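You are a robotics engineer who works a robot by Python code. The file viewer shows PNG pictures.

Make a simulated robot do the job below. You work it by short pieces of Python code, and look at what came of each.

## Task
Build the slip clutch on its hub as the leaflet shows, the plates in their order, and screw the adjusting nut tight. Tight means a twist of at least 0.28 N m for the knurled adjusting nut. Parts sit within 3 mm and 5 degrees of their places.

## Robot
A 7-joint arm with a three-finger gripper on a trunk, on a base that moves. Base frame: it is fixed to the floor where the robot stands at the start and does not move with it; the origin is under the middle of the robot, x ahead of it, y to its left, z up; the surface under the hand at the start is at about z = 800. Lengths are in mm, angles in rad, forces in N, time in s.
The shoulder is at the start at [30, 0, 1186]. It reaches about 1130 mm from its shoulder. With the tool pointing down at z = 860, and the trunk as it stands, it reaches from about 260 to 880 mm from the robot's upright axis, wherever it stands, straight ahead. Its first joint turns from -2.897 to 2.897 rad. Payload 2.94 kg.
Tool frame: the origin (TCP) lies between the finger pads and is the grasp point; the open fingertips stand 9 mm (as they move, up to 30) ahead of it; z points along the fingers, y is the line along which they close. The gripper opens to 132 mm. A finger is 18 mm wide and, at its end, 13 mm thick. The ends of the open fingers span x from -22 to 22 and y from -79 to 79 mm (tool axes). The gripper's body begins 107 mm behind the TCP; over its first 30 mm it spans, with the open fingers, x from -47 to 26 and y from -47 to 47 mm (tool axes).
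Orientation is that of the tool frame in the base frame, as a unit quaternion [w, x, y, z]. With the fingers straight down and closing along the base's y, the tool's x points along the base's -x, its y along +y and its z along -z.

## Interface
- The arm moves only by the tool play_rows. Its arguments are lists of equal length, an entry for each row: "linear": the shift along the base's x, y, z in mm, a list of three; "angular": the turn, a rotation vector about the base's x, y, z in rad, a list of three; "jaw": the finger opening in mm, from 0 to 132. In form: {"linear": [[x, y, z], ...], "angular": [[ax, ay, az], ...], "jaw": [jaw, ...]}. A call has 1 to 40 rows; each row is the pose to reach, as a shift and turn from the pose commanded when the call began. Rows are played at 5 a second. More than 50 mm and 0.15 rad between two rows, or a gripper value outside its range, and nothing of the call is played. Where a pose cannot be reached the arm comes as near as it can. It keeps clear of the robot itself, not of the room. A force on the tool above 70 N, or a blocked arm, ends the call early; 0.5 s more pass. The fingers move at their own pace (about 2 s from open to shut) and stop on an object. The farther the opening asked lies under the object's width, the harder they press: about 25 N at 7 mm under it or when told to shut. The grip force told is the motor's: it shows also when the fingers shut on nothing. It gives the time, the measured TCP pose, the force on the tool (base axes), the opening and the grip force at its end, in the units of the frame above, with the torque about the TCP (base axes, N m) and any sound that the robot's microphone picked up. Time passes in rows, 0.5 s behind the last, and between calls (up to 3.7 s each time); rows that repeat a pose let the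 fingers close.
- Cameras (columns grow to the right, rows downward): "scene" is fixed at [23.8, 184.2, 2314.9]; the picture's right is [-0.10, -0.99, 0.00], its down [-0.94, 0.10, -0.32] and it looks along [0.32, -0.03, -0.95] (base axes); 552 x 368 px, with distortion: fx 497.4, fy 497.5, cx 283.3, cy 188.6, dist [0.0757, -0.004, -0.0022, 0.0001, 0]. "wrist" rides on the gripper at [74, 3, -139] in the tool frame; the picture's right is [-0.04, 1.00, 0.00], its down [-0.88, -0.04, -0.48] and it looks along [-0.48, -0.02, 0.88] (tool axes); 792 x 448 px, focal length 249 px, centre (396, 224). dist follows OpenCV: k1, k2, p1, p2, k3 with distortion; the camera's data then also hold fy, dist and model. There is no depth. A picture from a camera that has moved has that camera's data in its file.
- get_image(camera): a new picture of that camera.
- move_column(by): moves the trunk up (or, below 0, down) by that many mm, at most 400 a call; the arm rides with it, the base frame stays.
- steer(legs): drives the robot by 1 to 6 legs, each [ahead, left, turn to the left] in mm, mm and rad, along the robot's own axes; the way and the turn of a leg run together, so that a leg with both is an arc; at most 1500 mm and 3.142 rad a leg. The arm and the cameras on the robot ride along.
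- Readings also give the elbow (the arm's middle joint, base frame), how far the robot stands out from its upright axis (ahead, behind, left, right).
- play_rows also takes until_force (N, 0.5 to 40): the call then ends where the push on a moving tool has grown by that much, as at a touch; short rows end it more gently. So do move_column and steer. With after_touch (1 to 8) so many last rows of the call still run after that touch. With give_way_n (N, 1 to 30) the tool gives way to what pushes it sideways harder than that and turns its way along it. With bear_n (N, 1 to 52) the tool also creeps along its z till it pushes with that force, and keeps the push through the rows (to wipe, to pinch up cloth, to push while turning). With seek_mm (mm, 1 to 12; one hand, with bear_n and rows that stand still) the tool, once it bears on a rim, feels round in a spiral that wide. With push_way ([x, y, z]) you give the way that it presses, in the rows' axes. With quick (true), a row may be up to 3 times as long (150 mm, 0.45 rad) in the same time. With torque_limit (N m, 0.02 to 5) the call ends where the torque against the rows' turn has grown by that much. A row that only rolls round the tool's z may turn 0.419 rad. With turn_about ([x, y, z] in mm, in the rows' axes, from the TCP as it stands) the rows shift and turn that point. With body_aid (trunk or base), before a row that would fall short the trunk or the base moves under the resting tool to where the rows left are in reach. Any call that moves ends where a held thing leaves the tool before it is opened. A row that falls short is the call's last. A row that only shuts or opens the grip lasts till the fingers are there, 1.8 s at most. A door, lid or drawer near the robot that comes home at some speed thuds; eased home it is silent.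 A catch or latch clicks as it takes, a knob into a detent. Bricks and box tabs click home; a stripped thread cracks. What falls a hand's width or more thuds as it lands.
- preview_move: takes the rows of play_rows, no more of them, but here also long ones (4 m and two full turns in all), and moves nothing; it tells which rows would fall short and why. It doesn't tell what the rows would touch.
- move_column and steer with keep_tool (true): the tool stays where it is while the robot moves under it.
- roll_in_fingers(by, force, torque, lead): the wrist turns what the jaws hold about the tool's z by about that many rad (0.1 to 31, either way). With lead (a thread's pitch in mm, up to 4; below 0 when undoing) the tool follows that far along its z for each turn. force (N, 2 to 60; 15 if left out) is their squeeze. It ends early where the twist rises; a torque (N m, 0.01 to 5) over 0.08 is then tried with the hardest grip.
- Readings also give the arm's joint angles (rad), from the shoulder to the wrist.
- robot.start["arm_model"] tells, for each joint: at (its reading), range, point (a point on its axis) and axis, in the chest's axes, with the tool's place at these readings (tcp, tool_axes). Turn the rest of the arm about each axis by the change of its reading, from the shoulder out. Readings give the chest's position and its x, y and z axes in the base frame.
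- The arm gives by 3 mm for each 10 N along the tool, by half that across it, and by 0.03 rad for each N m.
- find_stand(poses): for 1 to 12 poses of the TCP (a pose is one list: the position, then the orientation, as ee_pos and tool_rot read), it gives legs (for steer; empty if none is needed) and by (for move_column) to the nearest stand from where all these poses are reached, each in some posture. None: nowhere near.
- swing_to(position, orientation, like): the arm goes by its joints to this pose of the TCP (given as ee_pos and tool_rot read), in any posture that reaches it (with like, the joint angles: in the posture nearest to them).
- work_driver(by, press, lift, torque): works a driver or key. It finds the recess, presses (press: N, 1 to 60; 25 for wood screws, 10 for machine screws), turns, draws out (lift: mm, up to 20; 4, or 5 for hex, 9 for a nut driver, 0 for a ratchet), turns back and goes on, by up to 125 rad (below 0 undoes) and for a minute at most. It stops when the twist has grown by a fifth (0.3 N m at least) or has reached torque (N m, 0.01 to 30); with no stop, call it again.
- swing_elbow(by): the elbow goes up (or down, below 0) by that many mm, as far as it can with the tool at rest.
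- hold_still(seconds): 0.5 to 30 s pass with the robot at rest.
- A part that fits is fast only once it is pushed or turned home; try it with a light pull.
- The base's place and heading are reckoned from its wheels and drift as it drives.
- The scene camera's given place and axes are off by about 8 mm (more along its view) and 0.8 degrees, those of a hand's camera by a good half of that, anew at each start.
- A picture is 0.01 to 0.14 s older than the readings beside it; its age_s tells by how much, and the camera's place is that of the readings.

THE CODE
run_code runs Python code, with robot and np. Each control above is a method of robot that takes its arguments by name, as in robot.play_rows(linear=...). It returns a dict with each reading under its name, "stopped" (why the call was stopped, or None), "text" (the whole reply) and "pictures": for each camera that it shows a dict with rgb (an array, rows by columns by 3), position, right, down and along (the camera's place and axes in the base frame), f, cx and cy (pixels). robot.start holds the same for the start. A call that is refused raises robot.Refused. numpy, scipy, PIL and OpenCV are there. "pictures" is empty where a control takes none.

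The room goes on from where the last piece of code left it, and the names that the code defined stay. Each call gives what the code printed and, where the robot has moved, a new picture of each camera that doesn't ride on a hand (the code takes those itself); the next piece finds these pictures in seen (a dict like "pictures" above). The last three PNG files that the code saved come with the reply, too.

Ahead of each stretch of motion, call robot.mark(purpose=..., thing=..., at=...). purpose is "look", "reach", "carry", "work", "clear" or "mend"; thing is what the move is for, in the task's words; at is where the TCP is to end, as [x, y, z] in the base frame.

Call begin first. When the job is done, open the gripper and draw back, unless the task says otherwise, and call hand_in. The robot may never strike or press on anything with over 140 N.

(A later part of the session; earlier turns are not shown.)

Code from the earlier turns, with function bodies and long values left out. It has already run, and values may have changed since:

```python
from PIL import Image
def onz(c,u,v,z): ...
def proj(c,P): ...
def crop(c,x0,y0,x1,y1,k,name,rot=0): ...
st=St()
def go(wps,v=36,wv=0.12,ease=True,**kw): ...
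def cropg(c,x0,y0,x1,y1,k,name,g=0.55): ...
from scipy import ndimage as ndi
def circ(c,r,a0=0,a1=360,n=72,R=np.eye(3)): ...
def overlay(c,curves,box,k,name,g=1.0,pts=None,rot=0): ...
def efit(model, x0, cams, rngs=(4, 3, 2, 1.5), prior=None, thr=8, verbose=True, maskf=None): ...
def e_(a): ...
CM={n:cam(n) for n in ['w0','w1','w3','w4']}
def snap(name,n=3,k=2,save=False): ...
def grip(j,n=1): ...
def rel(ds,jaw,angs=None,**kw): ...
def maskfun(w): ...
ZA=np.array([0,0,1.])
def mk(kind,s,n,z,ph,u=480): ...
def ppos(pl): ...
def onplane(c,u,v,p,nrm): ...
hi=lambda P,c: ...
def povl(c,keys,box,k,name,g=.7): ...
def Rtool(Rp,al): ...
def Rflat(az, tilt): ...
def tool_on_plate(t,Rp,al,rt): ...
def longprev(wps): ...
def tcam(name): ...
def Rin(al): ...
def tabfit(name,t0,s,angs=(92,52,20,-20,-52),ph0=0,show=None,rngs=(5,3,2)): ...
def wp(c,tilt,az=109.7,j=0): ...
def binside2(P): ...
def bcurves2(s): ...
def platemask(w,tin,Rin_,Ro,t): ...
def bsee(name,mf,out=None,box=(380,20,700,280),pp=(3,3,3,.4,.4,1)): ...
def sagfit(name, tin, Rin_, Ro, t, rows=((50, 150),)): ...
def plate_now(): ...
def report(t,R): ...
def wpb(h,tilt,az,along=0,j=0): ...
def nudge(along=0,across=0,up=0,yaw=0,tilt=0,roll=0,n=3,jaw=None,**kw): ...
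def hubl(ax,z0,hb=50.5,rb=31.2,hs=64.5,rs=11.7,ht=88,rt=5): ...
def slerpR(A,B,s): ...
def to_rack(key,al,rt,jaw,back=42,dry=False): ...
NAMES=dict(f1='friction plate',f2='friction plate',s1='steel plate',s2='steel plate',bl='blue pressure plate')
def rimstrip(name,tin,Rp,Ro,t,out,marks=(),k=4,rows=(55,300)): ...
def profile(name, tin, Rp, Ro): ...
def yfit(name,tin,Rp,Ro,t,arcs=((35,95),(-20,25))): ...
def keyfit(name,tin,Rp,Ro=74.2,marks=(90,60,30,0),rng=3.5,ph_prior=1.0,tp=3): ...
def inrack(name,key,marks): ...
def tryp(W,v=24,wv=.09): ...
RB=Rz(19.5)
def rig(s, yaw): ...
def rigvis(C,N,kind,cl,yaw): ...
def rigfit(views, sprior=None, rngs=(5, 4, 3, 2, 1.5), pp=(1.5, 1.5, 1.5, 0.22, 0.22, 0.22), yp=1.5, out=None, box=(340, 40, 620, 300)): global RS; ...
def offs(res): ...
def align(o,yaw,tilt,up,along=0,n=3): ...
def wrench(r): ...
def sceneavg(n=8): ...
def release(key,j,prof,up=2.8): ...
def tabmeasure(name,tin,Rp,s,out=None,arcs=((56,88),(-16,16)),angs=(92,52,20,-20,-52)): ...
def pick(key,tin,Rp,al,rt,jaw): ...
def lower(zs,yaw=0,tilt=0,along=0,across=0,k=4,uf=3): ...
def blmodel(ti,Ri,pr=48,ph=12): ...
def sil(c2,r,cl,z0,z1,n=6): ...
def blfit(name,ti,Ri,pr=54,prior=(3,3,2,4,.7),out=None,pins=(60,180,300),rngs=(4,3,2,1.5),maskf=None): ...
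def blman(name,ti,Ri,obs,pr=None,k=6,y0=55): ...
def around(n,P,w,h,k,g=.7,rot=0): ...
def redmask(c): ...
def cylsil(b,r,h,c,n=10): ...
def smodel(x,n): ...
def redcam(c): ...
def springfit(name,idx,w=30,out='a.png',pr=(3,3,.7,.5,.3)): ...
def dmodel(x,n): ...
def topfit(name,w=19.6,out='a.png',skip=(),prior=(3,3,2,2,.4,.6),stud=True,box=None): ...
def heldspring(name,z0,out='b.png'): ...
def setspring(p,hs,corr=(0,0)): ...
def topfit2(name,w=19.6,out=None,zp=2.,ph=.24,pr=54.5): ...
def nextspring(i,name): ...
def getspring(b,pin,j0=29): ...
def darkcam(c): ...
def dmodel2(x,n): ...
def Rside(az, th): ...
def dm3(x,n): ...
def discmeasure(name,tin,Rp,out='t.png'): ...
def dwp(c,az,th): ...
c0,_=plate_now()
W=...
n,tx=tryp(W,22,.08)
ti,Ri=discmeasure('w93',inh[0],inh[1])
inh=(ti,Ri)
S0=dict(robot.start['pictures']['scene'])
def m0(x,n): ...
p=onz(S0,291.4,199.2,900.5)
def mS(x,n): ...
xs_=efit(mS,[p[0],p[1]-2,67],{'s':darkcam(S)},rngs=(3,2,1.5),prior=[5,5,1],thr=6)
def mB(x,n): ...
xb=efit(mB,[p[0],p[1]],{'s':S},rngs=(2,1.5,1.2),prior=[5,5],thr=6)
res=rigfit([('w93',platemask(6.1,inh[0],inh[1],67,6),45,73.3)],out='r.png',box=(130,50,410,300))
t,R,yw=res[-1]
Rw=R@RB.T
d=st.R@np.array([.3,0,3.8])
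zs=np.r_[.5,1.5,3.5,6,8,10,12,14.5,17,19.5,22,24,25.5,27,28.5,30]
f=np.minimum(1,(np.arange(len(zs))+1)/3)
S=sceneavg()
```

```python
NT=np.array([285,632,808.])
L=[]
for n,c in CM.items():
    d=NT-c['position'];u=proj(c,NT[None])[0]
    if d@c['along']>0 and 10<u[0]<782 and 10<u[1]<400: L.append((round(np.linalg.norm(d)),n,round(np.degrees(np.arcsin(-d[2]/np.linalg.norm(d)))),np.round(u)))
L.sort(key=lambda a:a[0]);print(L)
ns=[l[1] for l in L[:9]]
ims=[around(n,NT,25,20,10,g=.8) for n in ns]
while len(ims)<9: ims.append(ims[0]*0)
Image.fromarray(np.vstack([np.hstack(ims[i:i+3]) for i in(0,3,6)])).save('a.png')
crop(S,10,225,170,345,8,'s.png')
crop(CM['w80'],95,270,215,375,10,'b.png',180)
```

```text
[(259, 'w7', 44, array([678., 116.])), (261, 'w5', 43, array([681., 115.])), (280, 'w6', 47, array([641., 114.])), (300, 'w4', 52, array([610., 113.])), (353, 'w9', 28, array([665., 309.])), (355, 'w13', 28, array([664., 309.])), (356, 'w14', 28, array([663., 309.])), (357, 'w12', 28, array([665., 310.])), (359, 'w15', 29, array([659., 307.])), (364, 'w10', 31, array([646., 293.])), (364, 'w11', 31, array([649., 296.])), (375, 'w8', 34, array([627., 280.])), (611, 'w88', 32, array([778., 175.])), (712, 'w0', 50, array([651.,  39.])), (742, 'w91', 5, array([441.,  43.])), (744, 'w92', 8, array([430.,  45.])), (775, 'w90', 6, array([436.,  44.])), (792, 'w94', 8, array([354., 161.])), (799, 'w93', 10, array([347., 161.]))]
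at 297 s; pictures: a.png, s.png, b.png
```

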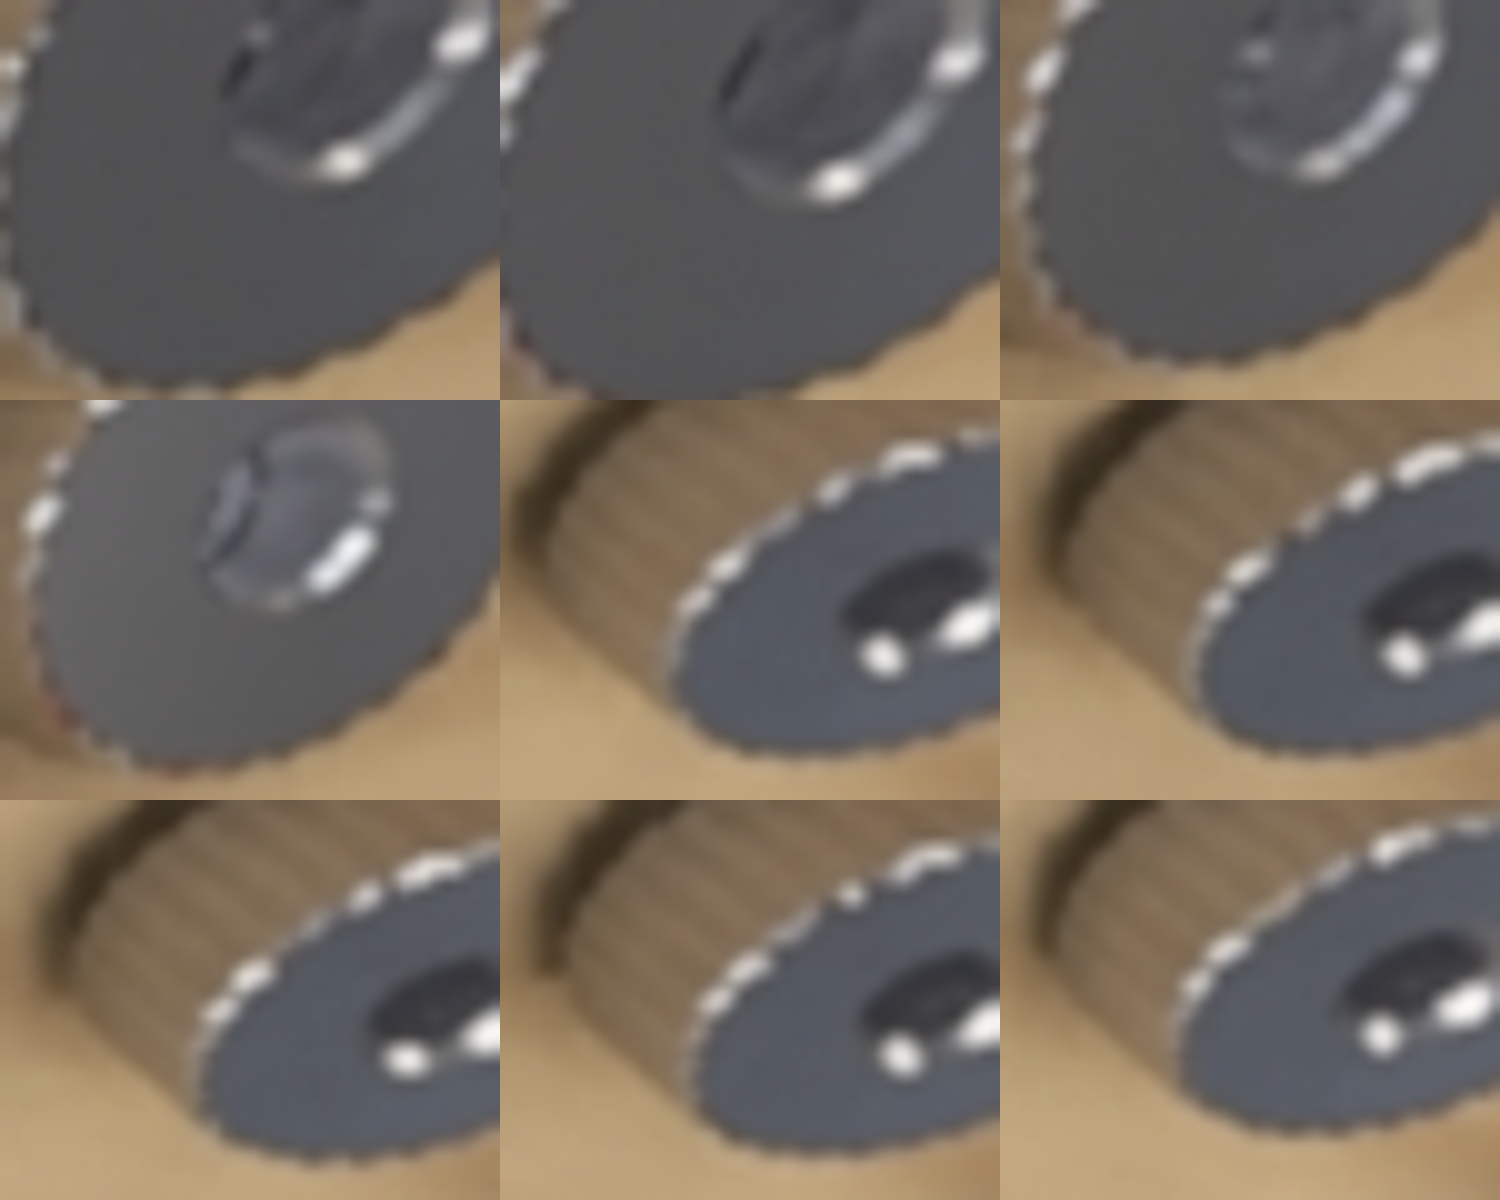

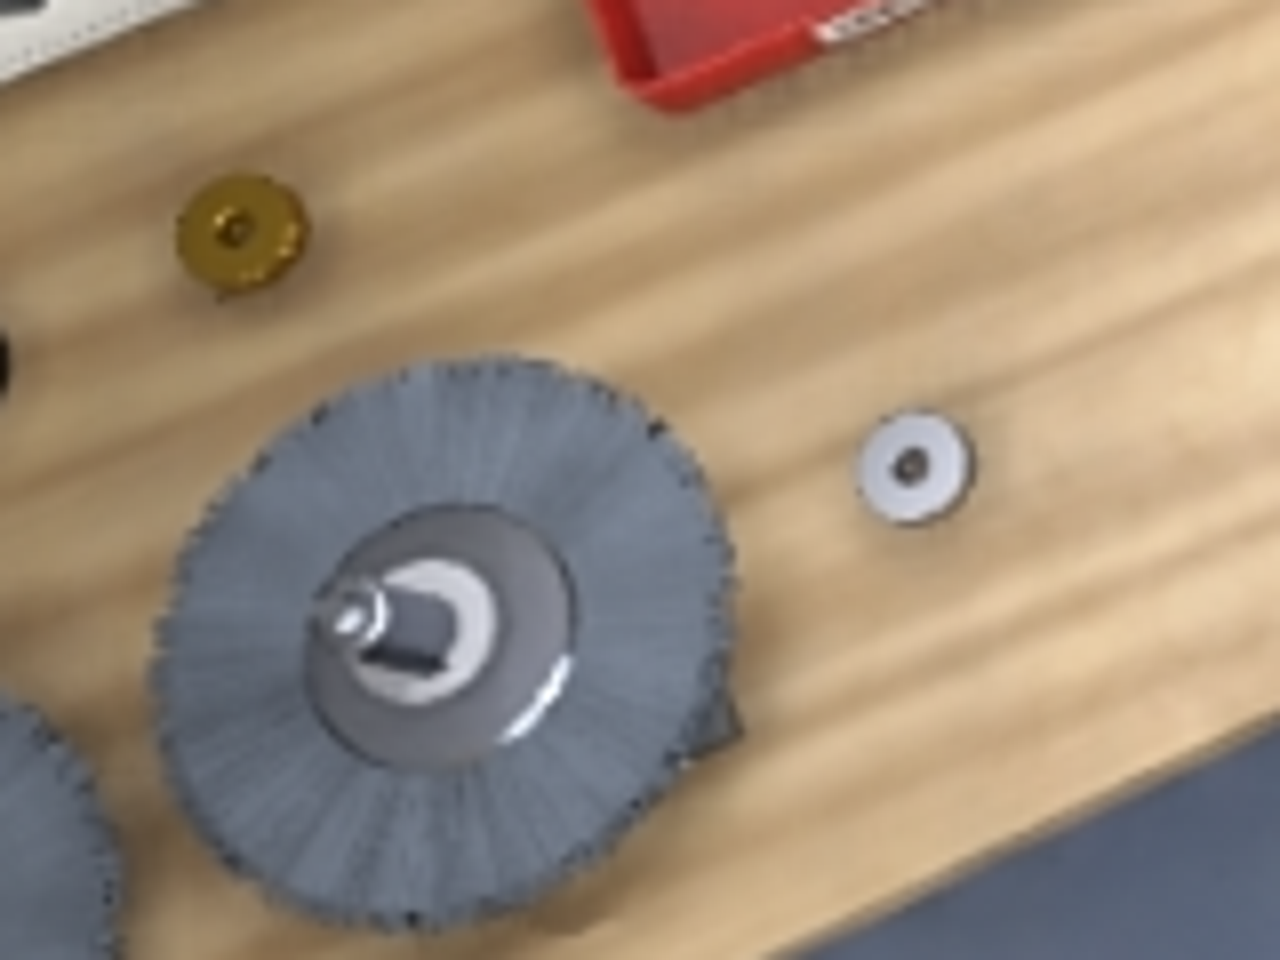

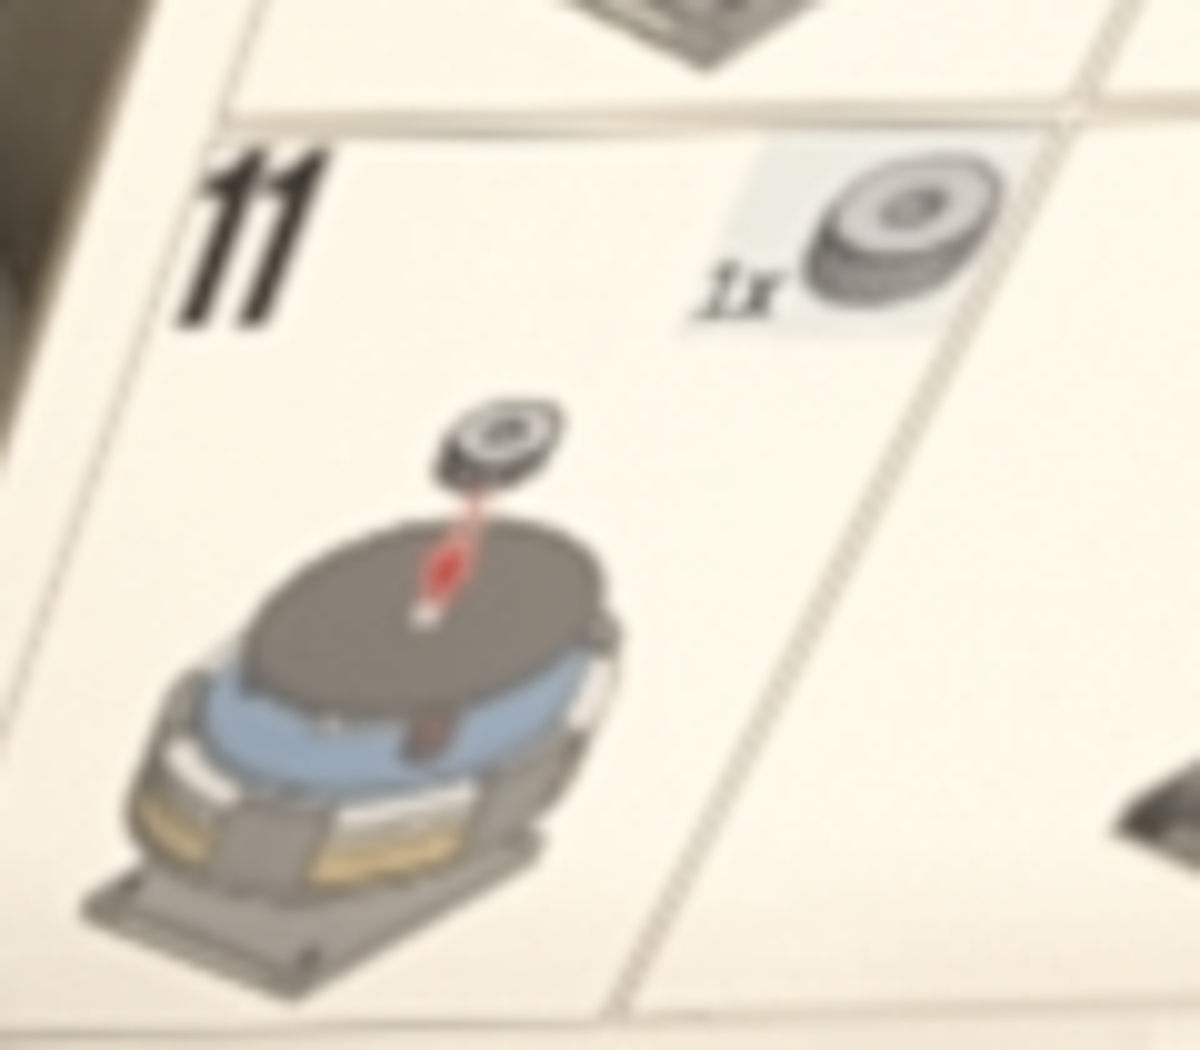

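```python
nn=['w7','w5','w4','w9','w10','w8']
def bcam(c):
    a=c['rgb'].astype(float);v=np.clip(((a[...,0]-a[...,2])/(a.sum(2)+1))*700+40,0,255)
    d={k:v_ for k,v_ in c.items() if k!='_f'};d['rgb']=np.repeat(v[...,None],3,2).astype(np.uint8);return d
def nm(x,n): return [circ(x[:3],x[3],0,355,60)]
xn=efit(nm,[283,636,815,21],{n:bcam(CM[n]) for n in nn},rngs=(9,7,5,3,2),prior=[8,8,5,3],thr=10)
ims=[]
for n in nn:
    u=proj(CM[n],xn[:3][None])[0].astype(int);ims.append(np.array(overlay(CM[n],nm(xn,n)+[circ([xn[0],xn[1],800.8],xn[3]),circ(xn[:3],6.5)],(u[0]-50,u[1]-42,u[0]+45,u[1]+38),5,None,.8)))
Image.fromarray(np.vstack([np.hstack(ims[i:i+3]) for i in(0,3)])).save('a.png')
for uv,z in (((102,300),830),((124,283.5),815),((66,304),850)):
    print(uv,onz(S,uv[0],uv[1],z))
Image.fromarray(CM['w4']['rgb']).resize((1584,896),Image.BICUBIC).save('b.png')
```

```text
fit [277.127 620.144 818.803  19.763] n 335 med 0.45 sd [0.043 0.16  0.121 0.036]
(102, 300) [243.491 689.573 830.   ]
(124, 283.5) [286.719 631.976 815.   ]
(66, 304) [240.729 782.173 850.   ]
at 297 s; pictures: a.png, b.png
```

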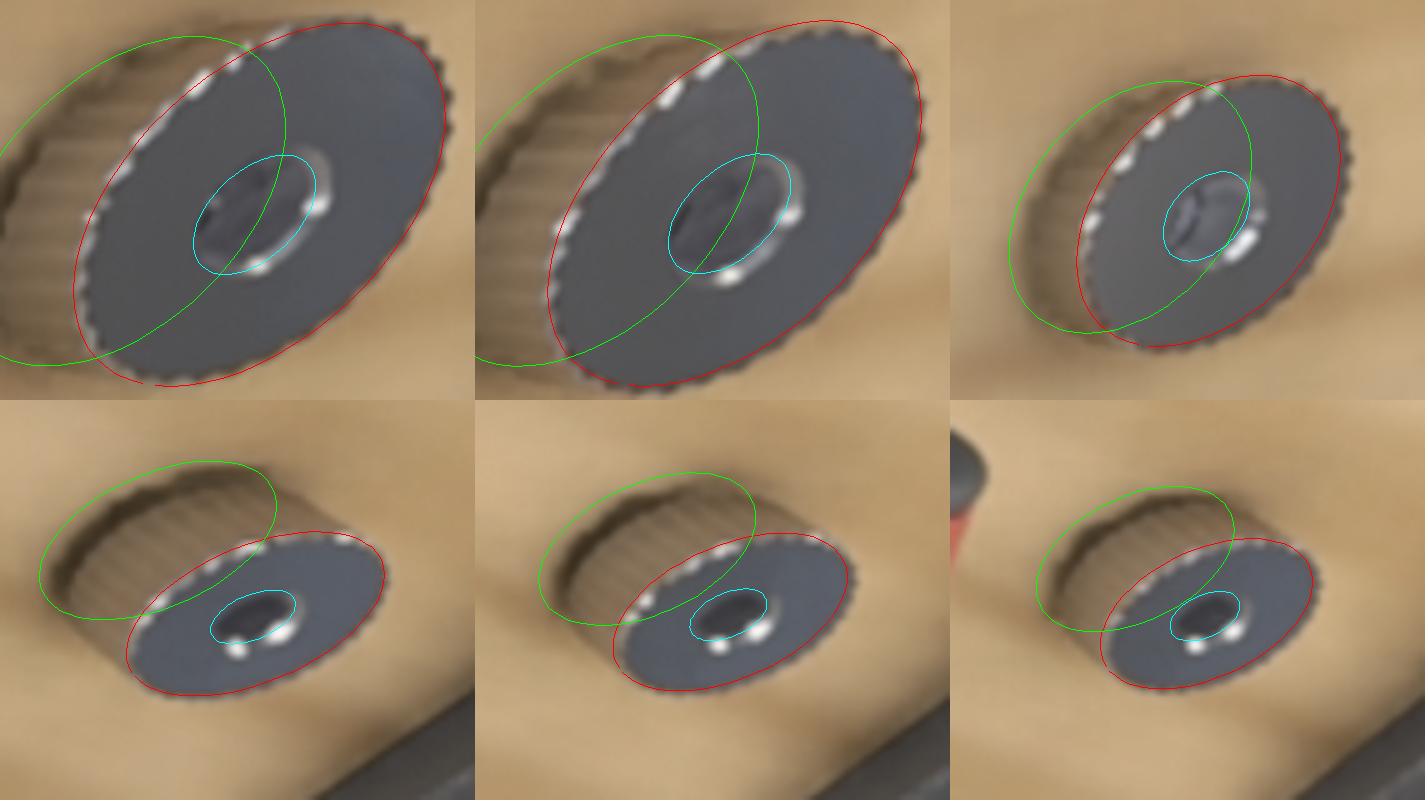

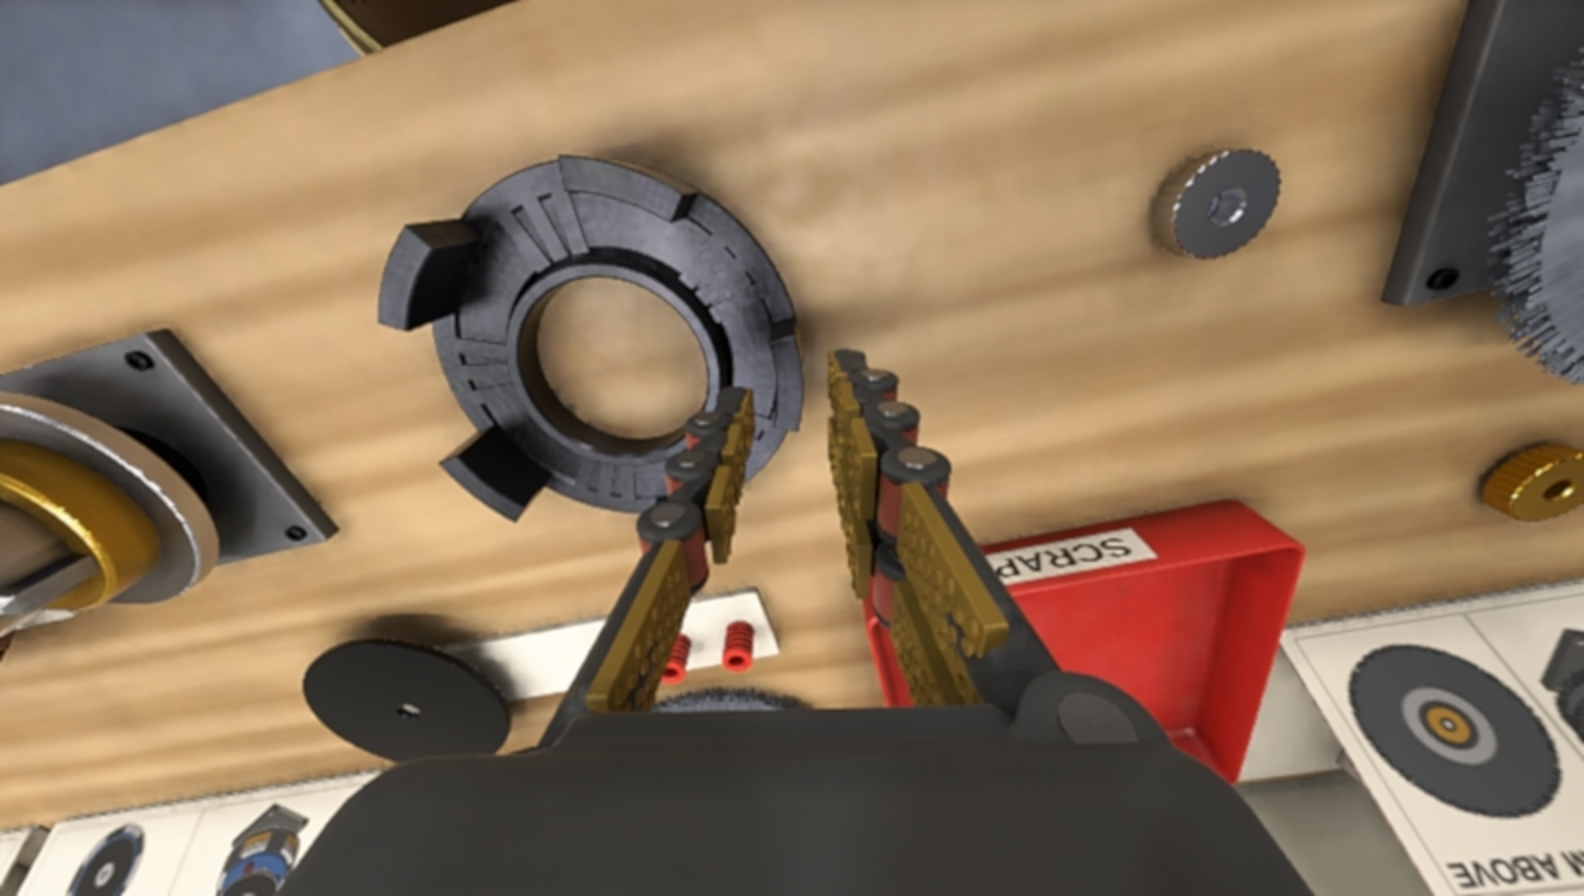

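```python
NAMES['nut']='knurled adjusting nut'
def RY(yaw): return np.array([-e_(yaw),e_(yaw+90),-ZA]).T
RN=RY(95);NC=np.array([277.3,621.,800.8])
pre=NC+[0,0,16+22+29]
eo=e_(300);p1=st.p+eo*36+[0,0,.5];R0=st.R.copy()
w=[(p1,R0,11),(p1+eo*8+[0,0,30],slerpR(R0,RN,.03),11),([490,95,1020],slerpR(R0,RN,.3),30),([380,380,1000],slerpR(R0,RN,.8),54),(pre+[4,-10,55],RN,54),(pre,RN,54)]
n,tx=tryp(w,38,.12);print(n,tx);assert 'every' in tx
robot.mark(purpose='clear',thing=NAMES['dk'],at=p1.round().tolist())
r=rel([[0,0,.3]]*3+[eo*s+[0,0,.5] for s in (3,8,15,23,30,36)],11)
snap('w95');cropg(CM['w95'],290,80,450,290,7,'c.png',.6)
assert np.linalg.norm(r['contact_force'])<2.5
```

```text
25 every row is in reach
t 300.2 stop None p [509.7, 11.1, 922.8] q [-0.185, -0.178, 0.675, 0.692] F [-0.8, -1.1, 0.5] T [-0.03, 0.0, -0.01] w 10.8 0.1 J [0.349, 1.035, 0.489, 1.129, 0.773, 1.958, -1.239]
    {"joints allow a turn about the tool's z of": [4.189, -1.745]}
w95 tcp [512.059  10.928 923.055] x [-0.868 -0.497  0.003] y [ 0.014 -0.02   1.   ] z [-0.497  0.868  0.024]
at 300 s; pictures: scene, c.png
```

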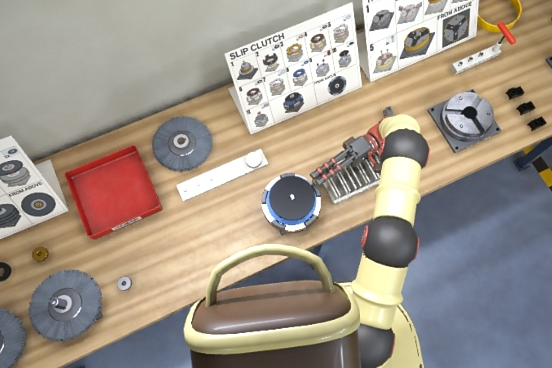

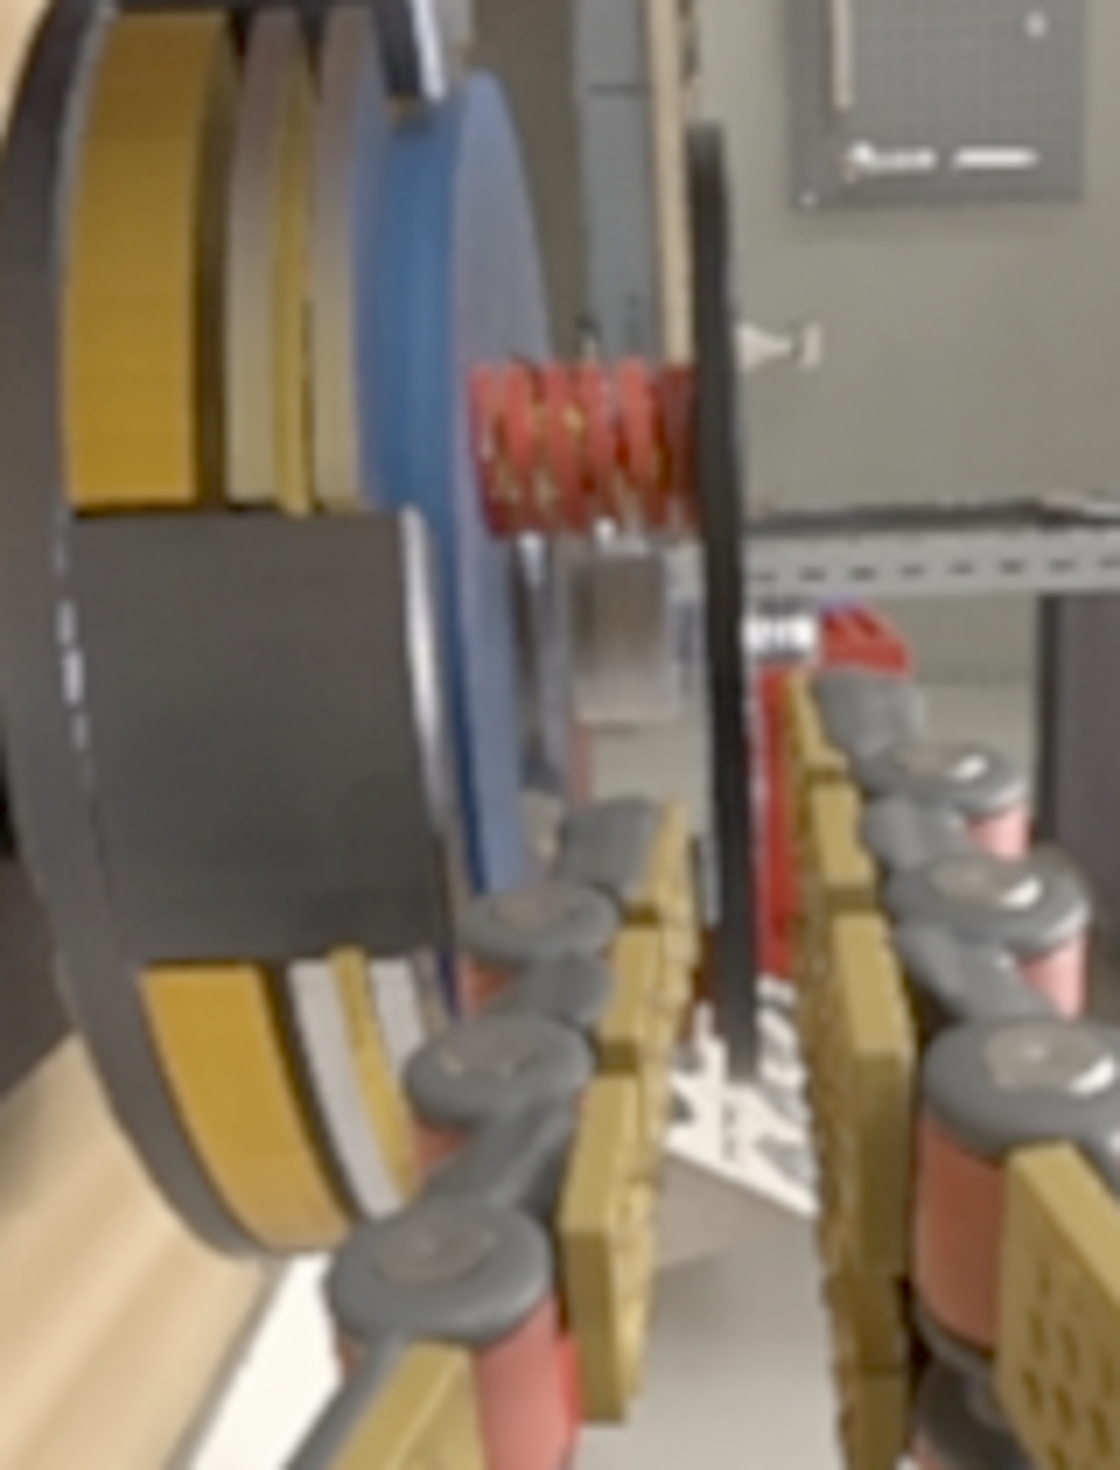

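```python
p1=st.p.copy();R0=st.R.copy()
w=[(p1+eo*4+[0,0,36],slerpR(R0,RN,.03),14),([490,95,1020],slerpR(R0,RN,.3),30),([380,380,1000],slerpR(R0,RN,.8),54),(pre+[4,-10,55],RN,54),(pre,RN,54)]
n,tx=tryp(w,38,.12);print(n,tx);assert 'every' in tx
robot.mark(purpose='reach',thing=NAMES['nut'],at=(NC+[0,0,32]).round().tolist())
go(w,v=38,wv=.12)
snap('w96',save=True)
```

```text
24 every row is in reach
t 306.1 stop None p [277.2, 620.3, 868.2] q [0.002, 0.736, -0.677, 0.002] F [0.1, -0.5, 0.0] T [-0.01, -0.01, -0.01] w 53.9 0.1 J [-1.194, 0.623, 0.531, 1.248, -0.002, 0.738, -0.461]
    {"joints allow a turn about the tool's z of": [3.316, -2.443]}
w96 tcp [276.343 620.811 867.673] x [ 0.084 -0.996  0.006] y [-0.996 -0.084 -0.001] z [ 0.001 -0.006 -1.   ]
at 306 s; pictures: scene, w96.png
```

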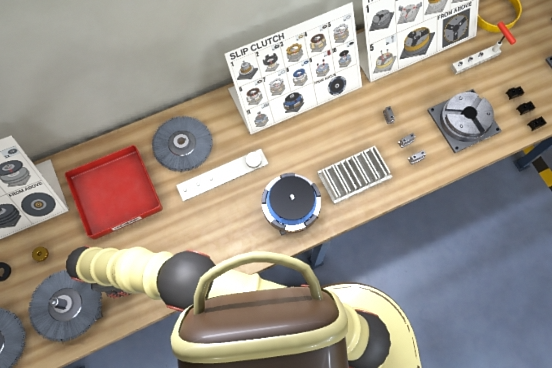

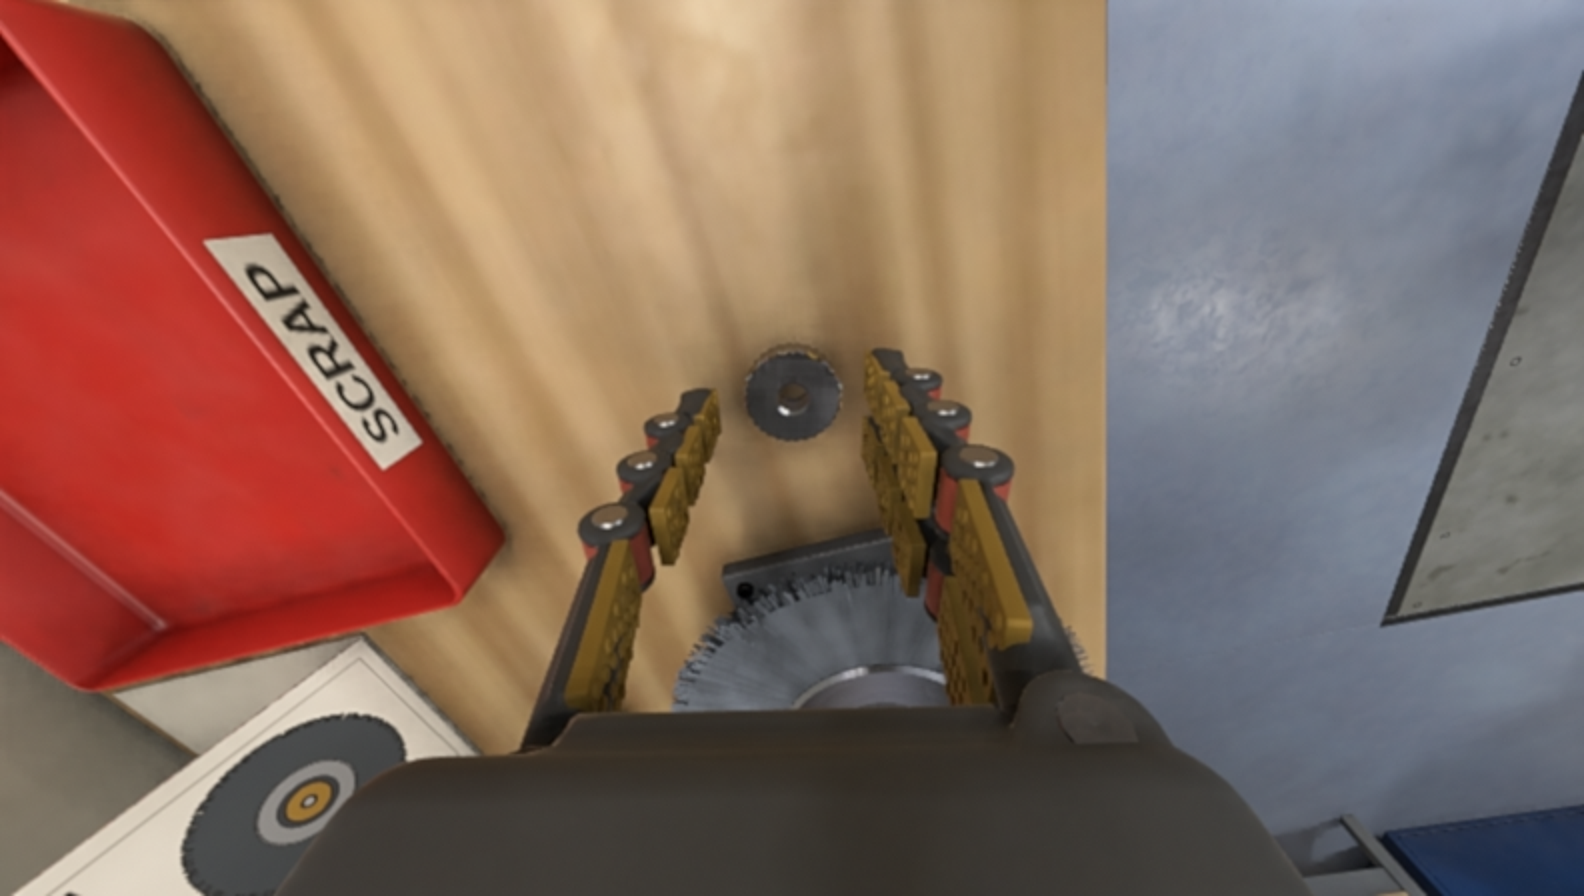

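```python
c=CM['w96']
def nm2(x,n):
    b=np.r_[x[:2],x[2]];d=c['position']-b;a=np.degrees(np.arctan2(d[1],d[0]))
    return [circ(b,x[3],a+70,a+290,60),circ(b,x[3],a-50,a+50,24),circ(b-[0,0,x[4]],x[3],a-50,a+50,24)]
xn2=efit(nm2,[277,621,816,20,14],{'w96':c},rngs=(3,2.5,2,1.5),prior=[3,3,1,1,2],thr=6)
overlay(c,nm2(xn2,0)+[circ(xn2[:3],6),circ([xn2[0],xn2[1],xn2[2]-xn2[4]],5)],(362,162,432,232),16,'a.png',.7)
print(st.R.T@(xn2[:3]-st.p))
# joint fit with the oblique views, for the height
def nm3(x,n):
    i=(['w96']+nn).index(n);return [circ(x[:3]+x[4+3*i:7+3*i],x[3],0,355,60)]
xj=efit(nm3,np.r_[xn2[:4],np.zeros(21)],{n:bcam(CM[n]) for n in ['w96']+nn},rngs=(6,4,3,2),prior=np.r_[5,5,5,2,np.full(21,.5)],thr=10,verbose=False);print(xj[:4],np.round(xj[4:].reshape(-1,3),1).tolist())
```

```text
fit [275.421 628.554 816.078  20.098  15.202] n 111 med 0.16 sd [0.062 0.42  1.004 0.111 0.437]
[-8.094  0.311 51.549]
[276.7   620.553 818.58   19.806] [[-1.1, 4.9, 1.4], [-0.1, -0.3, -0.5], [1.1, -0.2, -0.1], [0.3, 0.1, 0.3], [0.3, -0.0, -0.1], [-0.3, 0.1, 0.1], [-0.2, 0.2, -0.0]]
at 306 s; pictures: a.png
```

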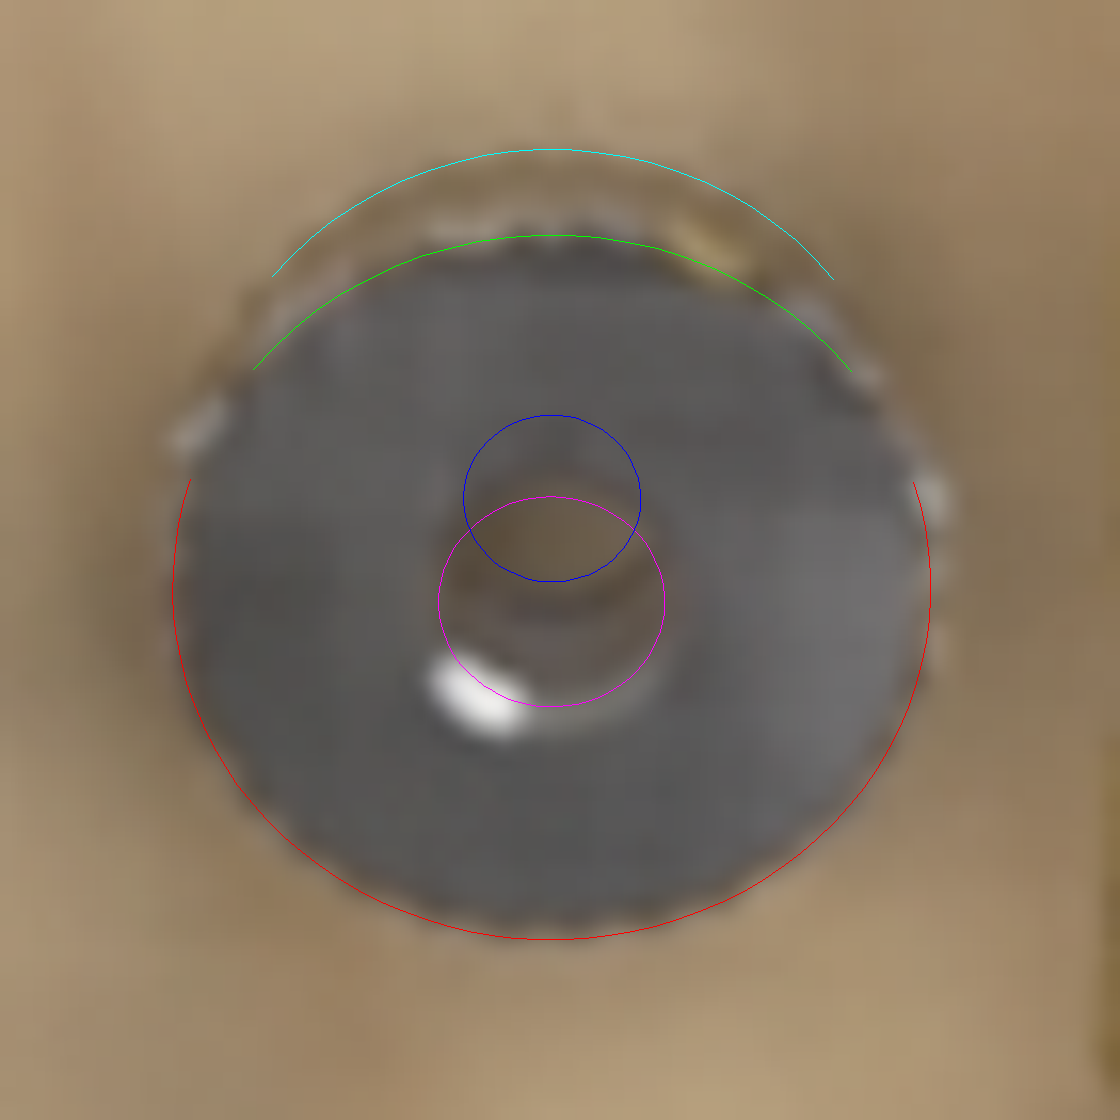

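```python
tg=np.array([xn2[0],xn2[1],833.7])
r=go([(tg+[0,0,16],RN,54),(tg,RN,54)],v=11,until_force=4)
snap('w97');c=CM['w97']
xn3=efit(nm2,xn2,{'w97':c},rngs=(3,2.5,2,1.5),prior=[3,3,4,.05,1],thr=6,maskf=maskfun(54))
overlay(c,nm2(xn3,0)+[circ(xn3[:3],6)],(352,162,442,252),12,'a.png',.7)
print(st.R.T@(xn3[:3]-st.p))
def nm4(x,n): return nm2(x,n)
xx=efit(nm4,xn3,{'w96':CM['w96'],'w97':c},rngs=(2,1.5),prior=[3,3,5,2,2],thr=6,maskf=maskfun(54))
```

```text
t 308.0 stop None p [275.8, 628.1, 834.8] q [0.0, 0.74, -0.673, -0.001] F [-0.1, -1.3, 0.3] T [-0.01, -0.05, -0.01] w 53.9 0.0 J [-1.197, 0.688, 0.536, 1.208, 0.002, 0.703, -0.469]
    {"joints allow a turn about the tool's z of": [3.316, -2.443]}
w97 tcp [276.343 628.843 833.238] x [ 0.094 -0.996 -0.002] y [-0.996 -0.094  0.   ] z [-0.     0.002 -1.   ]
fit [275.604 627.774 815.532  20.099  14.561] n 102 med 0.27 sd [0.076 0.292 0.591 0.05  0.47 ]
[ 1.029  0.835 17.704]
fit [275.084 635.845 798.215  22.039  16.648] n 203 med 0.25 sd [0.071 0.838 1.934 0.221 0.473]
at 308 s; pictures: scene, a.png
```

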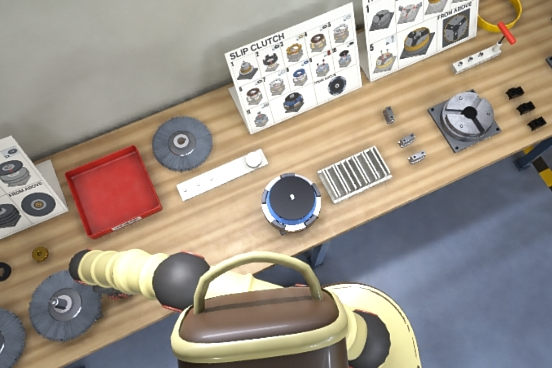

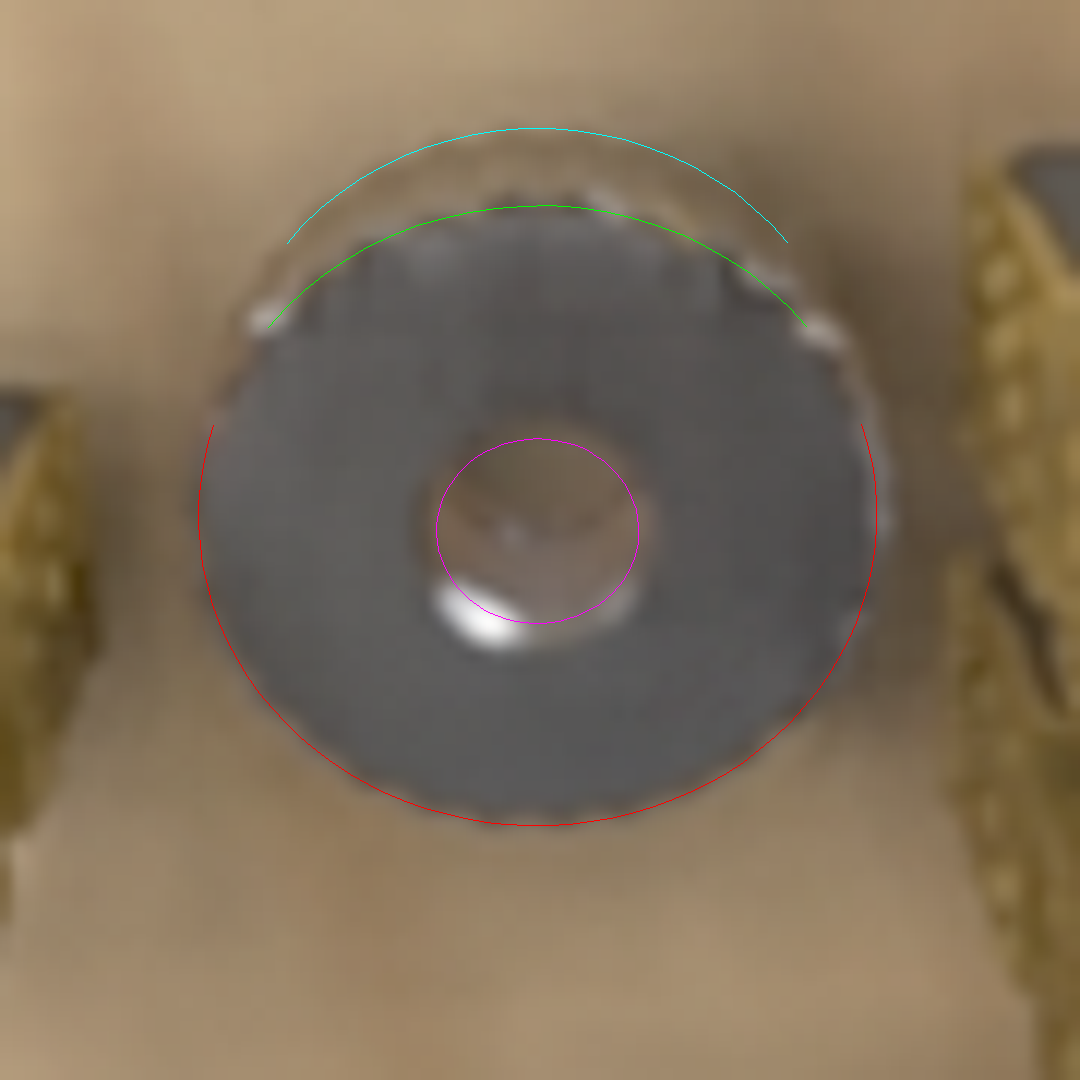

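```python
r=grip(32);print(r['gripper_width'])
assert 37<r['gripper_width']<44
robot.mark(purpose='carry',thing=NAMES['nut'],at=[456,105,967])
RH=RY(25)
up=np.array([456.3,104.8,936+32.5+42])
w=[(st.p+[0,-2,25],RN,32),(st.p+[18,-50,105],slerpR(RN,RH,.08),32),([395,290,1015],slerpR(RN,RH,.62),32),([448,128,1016],slerpR(RN,RH,.98),32),(up,RH,32)]
n,tx=tryp(w,34,.12);print(n,tx);assert 'every' in tx
go(w,v=34,wv=.12)
snap('w98',save=True)
```

```text
t 308.9 stop None p [275.6, 628.4, 834.8] q [0.0, 0.74, -0.673, -0.001] F [0.7, 0.9, -0.9] T [0.0, -0.02, -0.02] w 41.7 22.5 J [-1.197, 0.688, 0.534, 1.206, 0.003, 0.707, -0.469]
    {'mean force': [-0.09, -0.15, 0.35], "joints allow a turn about the tool's z of": [3.316, -2.443]}
41.7
21 every row is in reach
t 313.6 stop None p [455.8, 105.6, 1010.3] q [-0.001, -0.215, 0.977, 0.0] F [0.6, 0.9, -1.4] T [-0.04, -0.01, 0.01] w 41.7 22.1 J [-0.241, -0.063, 0.625, 1.892, 0.002, 0.686, -0.194]
    {"joints allow a turn about the tool's z of": [3.142, -2.793]}
w98 tcp [ 455.918  105.776 1009.973] x [-0.908 -0.419  0.003] y [-0.419  0.908 -0.002] z [-0.002 -0.003 -1.   ]
at 314 s; pictures: scene, w98.png
```

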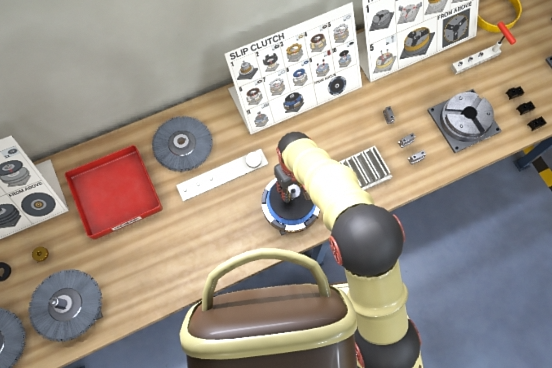

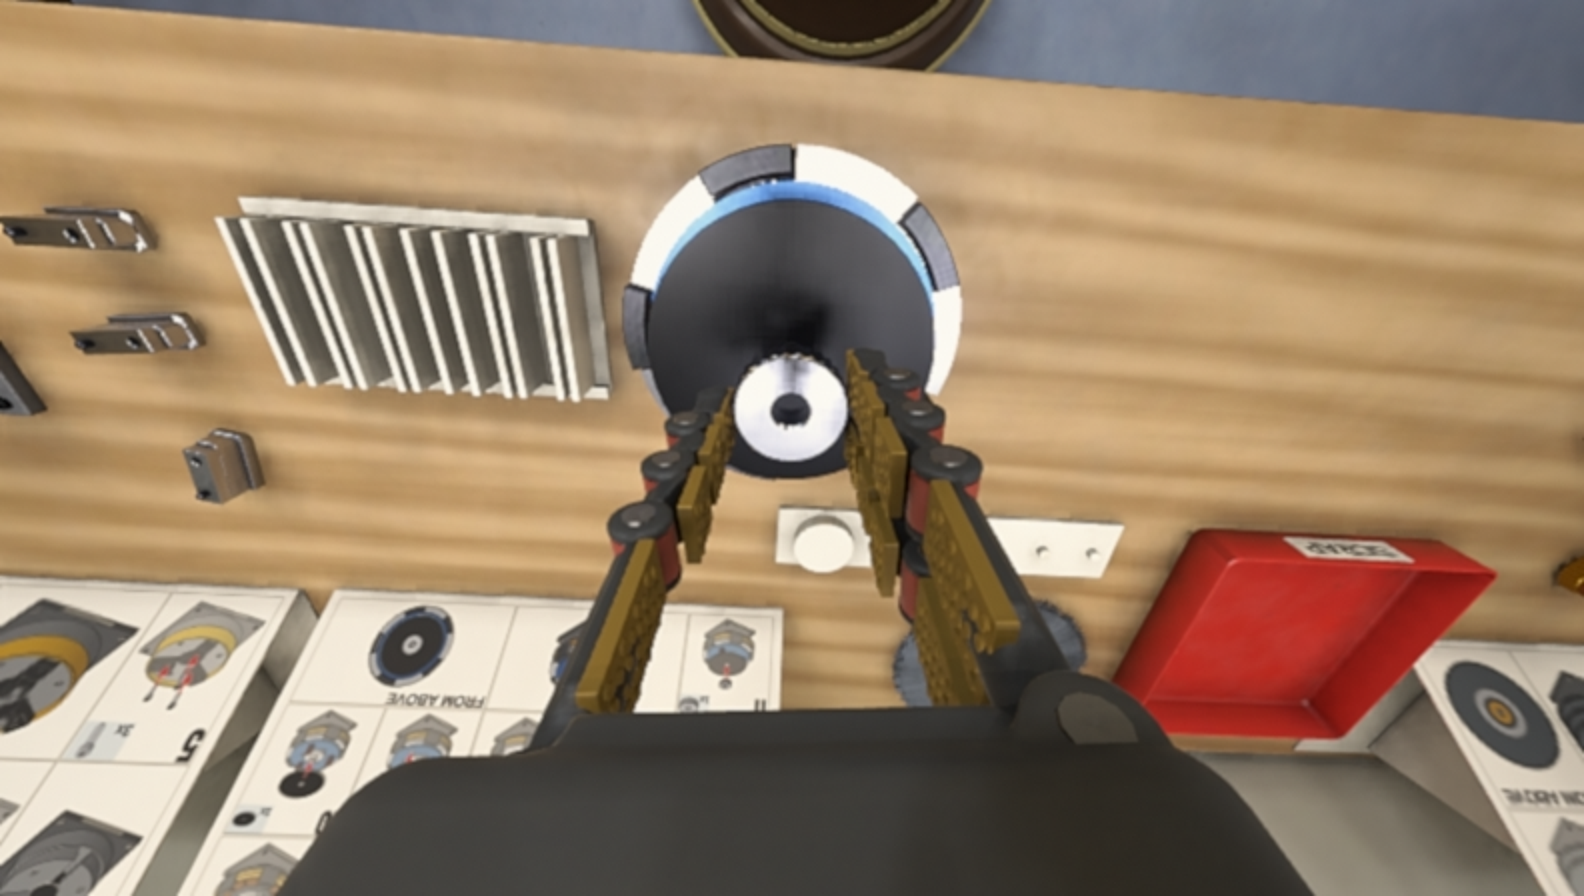

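```python
def feat(s,yw=73.5):
    # s: tab radius, tab cx, cy, blue r, cx, cy, lug cx, cy, yaw, lug outer r ; heights from the blue top
    L=[]
    for k in range(5):
        a=yw+s[8]+72*k
        L.append(circ([s[1],s[2],-8],s[0],a+20,a+52,14))
        for sg in(-1,1): L.append(np.linspace(79.5,87,6)[:,None]*e_(a+sg*14.4)+[s[6],s[7],-3.3])
        L.append(circ([s[6],s[7],-3.3],s[9],a-12,a+12,10))
    L.append(circ([s[4],s[5],0],s[3],0,358,120));return L
s0=np.array([88.7,0,0,74.3,0,0,0,0,0,89.])
refs=['w81','w84','w88']
def hubc(x): return [circ([0,0,41],x[0],0,350,30),circ([0,0,19.5],x[1],0,355,40)]
def mref(x,n):
    t=np.array([457,104.3,895.])+x[12+3*refs.index(n):15+3*refs.index(n)]
    L=[C+t for C in feat(x[:10])]
    if n=='w81': L+=[circ(t+[0,0,3.5],x[10],0,357,80)]
    return L
MW=maskfun(19.6)
def mkred(n,q):
    a=CM[n]['rgb'].astype(float);red=ndi.binary_dilation((a[...,0]>2.0*a[...,1])&(a[...,0]>35),iterations=3)
    return MW(n,q)&~red[np.clip(np.round(q[:,1]).astype(int),0,447),np.clip(np.round(q[:,0]).astype(int),0,791)]
x0=np.r_[s0,31,0,np.zeros(9)]
xr=efit(mref,x0,{n:CM[n] for n in refs},rngs=(3,2.5,2,1.5),prior=np.r_[1,1.5,1.5,1,1.5,1.5,1.5,1.5,1,1,1.5,1,[2,2,1]*3],thr=10,maskf=mkred)
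t=np.array([457,104.3,895.])+xr[12:15]
overlay(CM['w81'],mref(xr,'w81')+[C+t for C in hubc([5,11.5])],(285,0,505,210),6,'a.png',.9)
overlay(CM['w81'],[C+t for C in hubc([5,11.5])],(368,90,418,140),20,'b.png',1.5)
```

```text
fit [88.996 -0.703  1.635 74.744  0.065  0.819  0.218  0.596  0.248 89.472
 29.845  0.    -0.246 -0.549 -0.074 -1.36  -0.536 -0.058 -0.103 -0.037
  2.467] n 637 med 0.2 sd [0.243 0.103 0.076 0.214 0.1   0.088 0.105 0.087 0.044 0.252 0.097 1.
 0.093 0.054 0.664 0.249 0.229 0.668 0.327 0.115 0.677]
at 314 s; pictures: a.png, b.png
```

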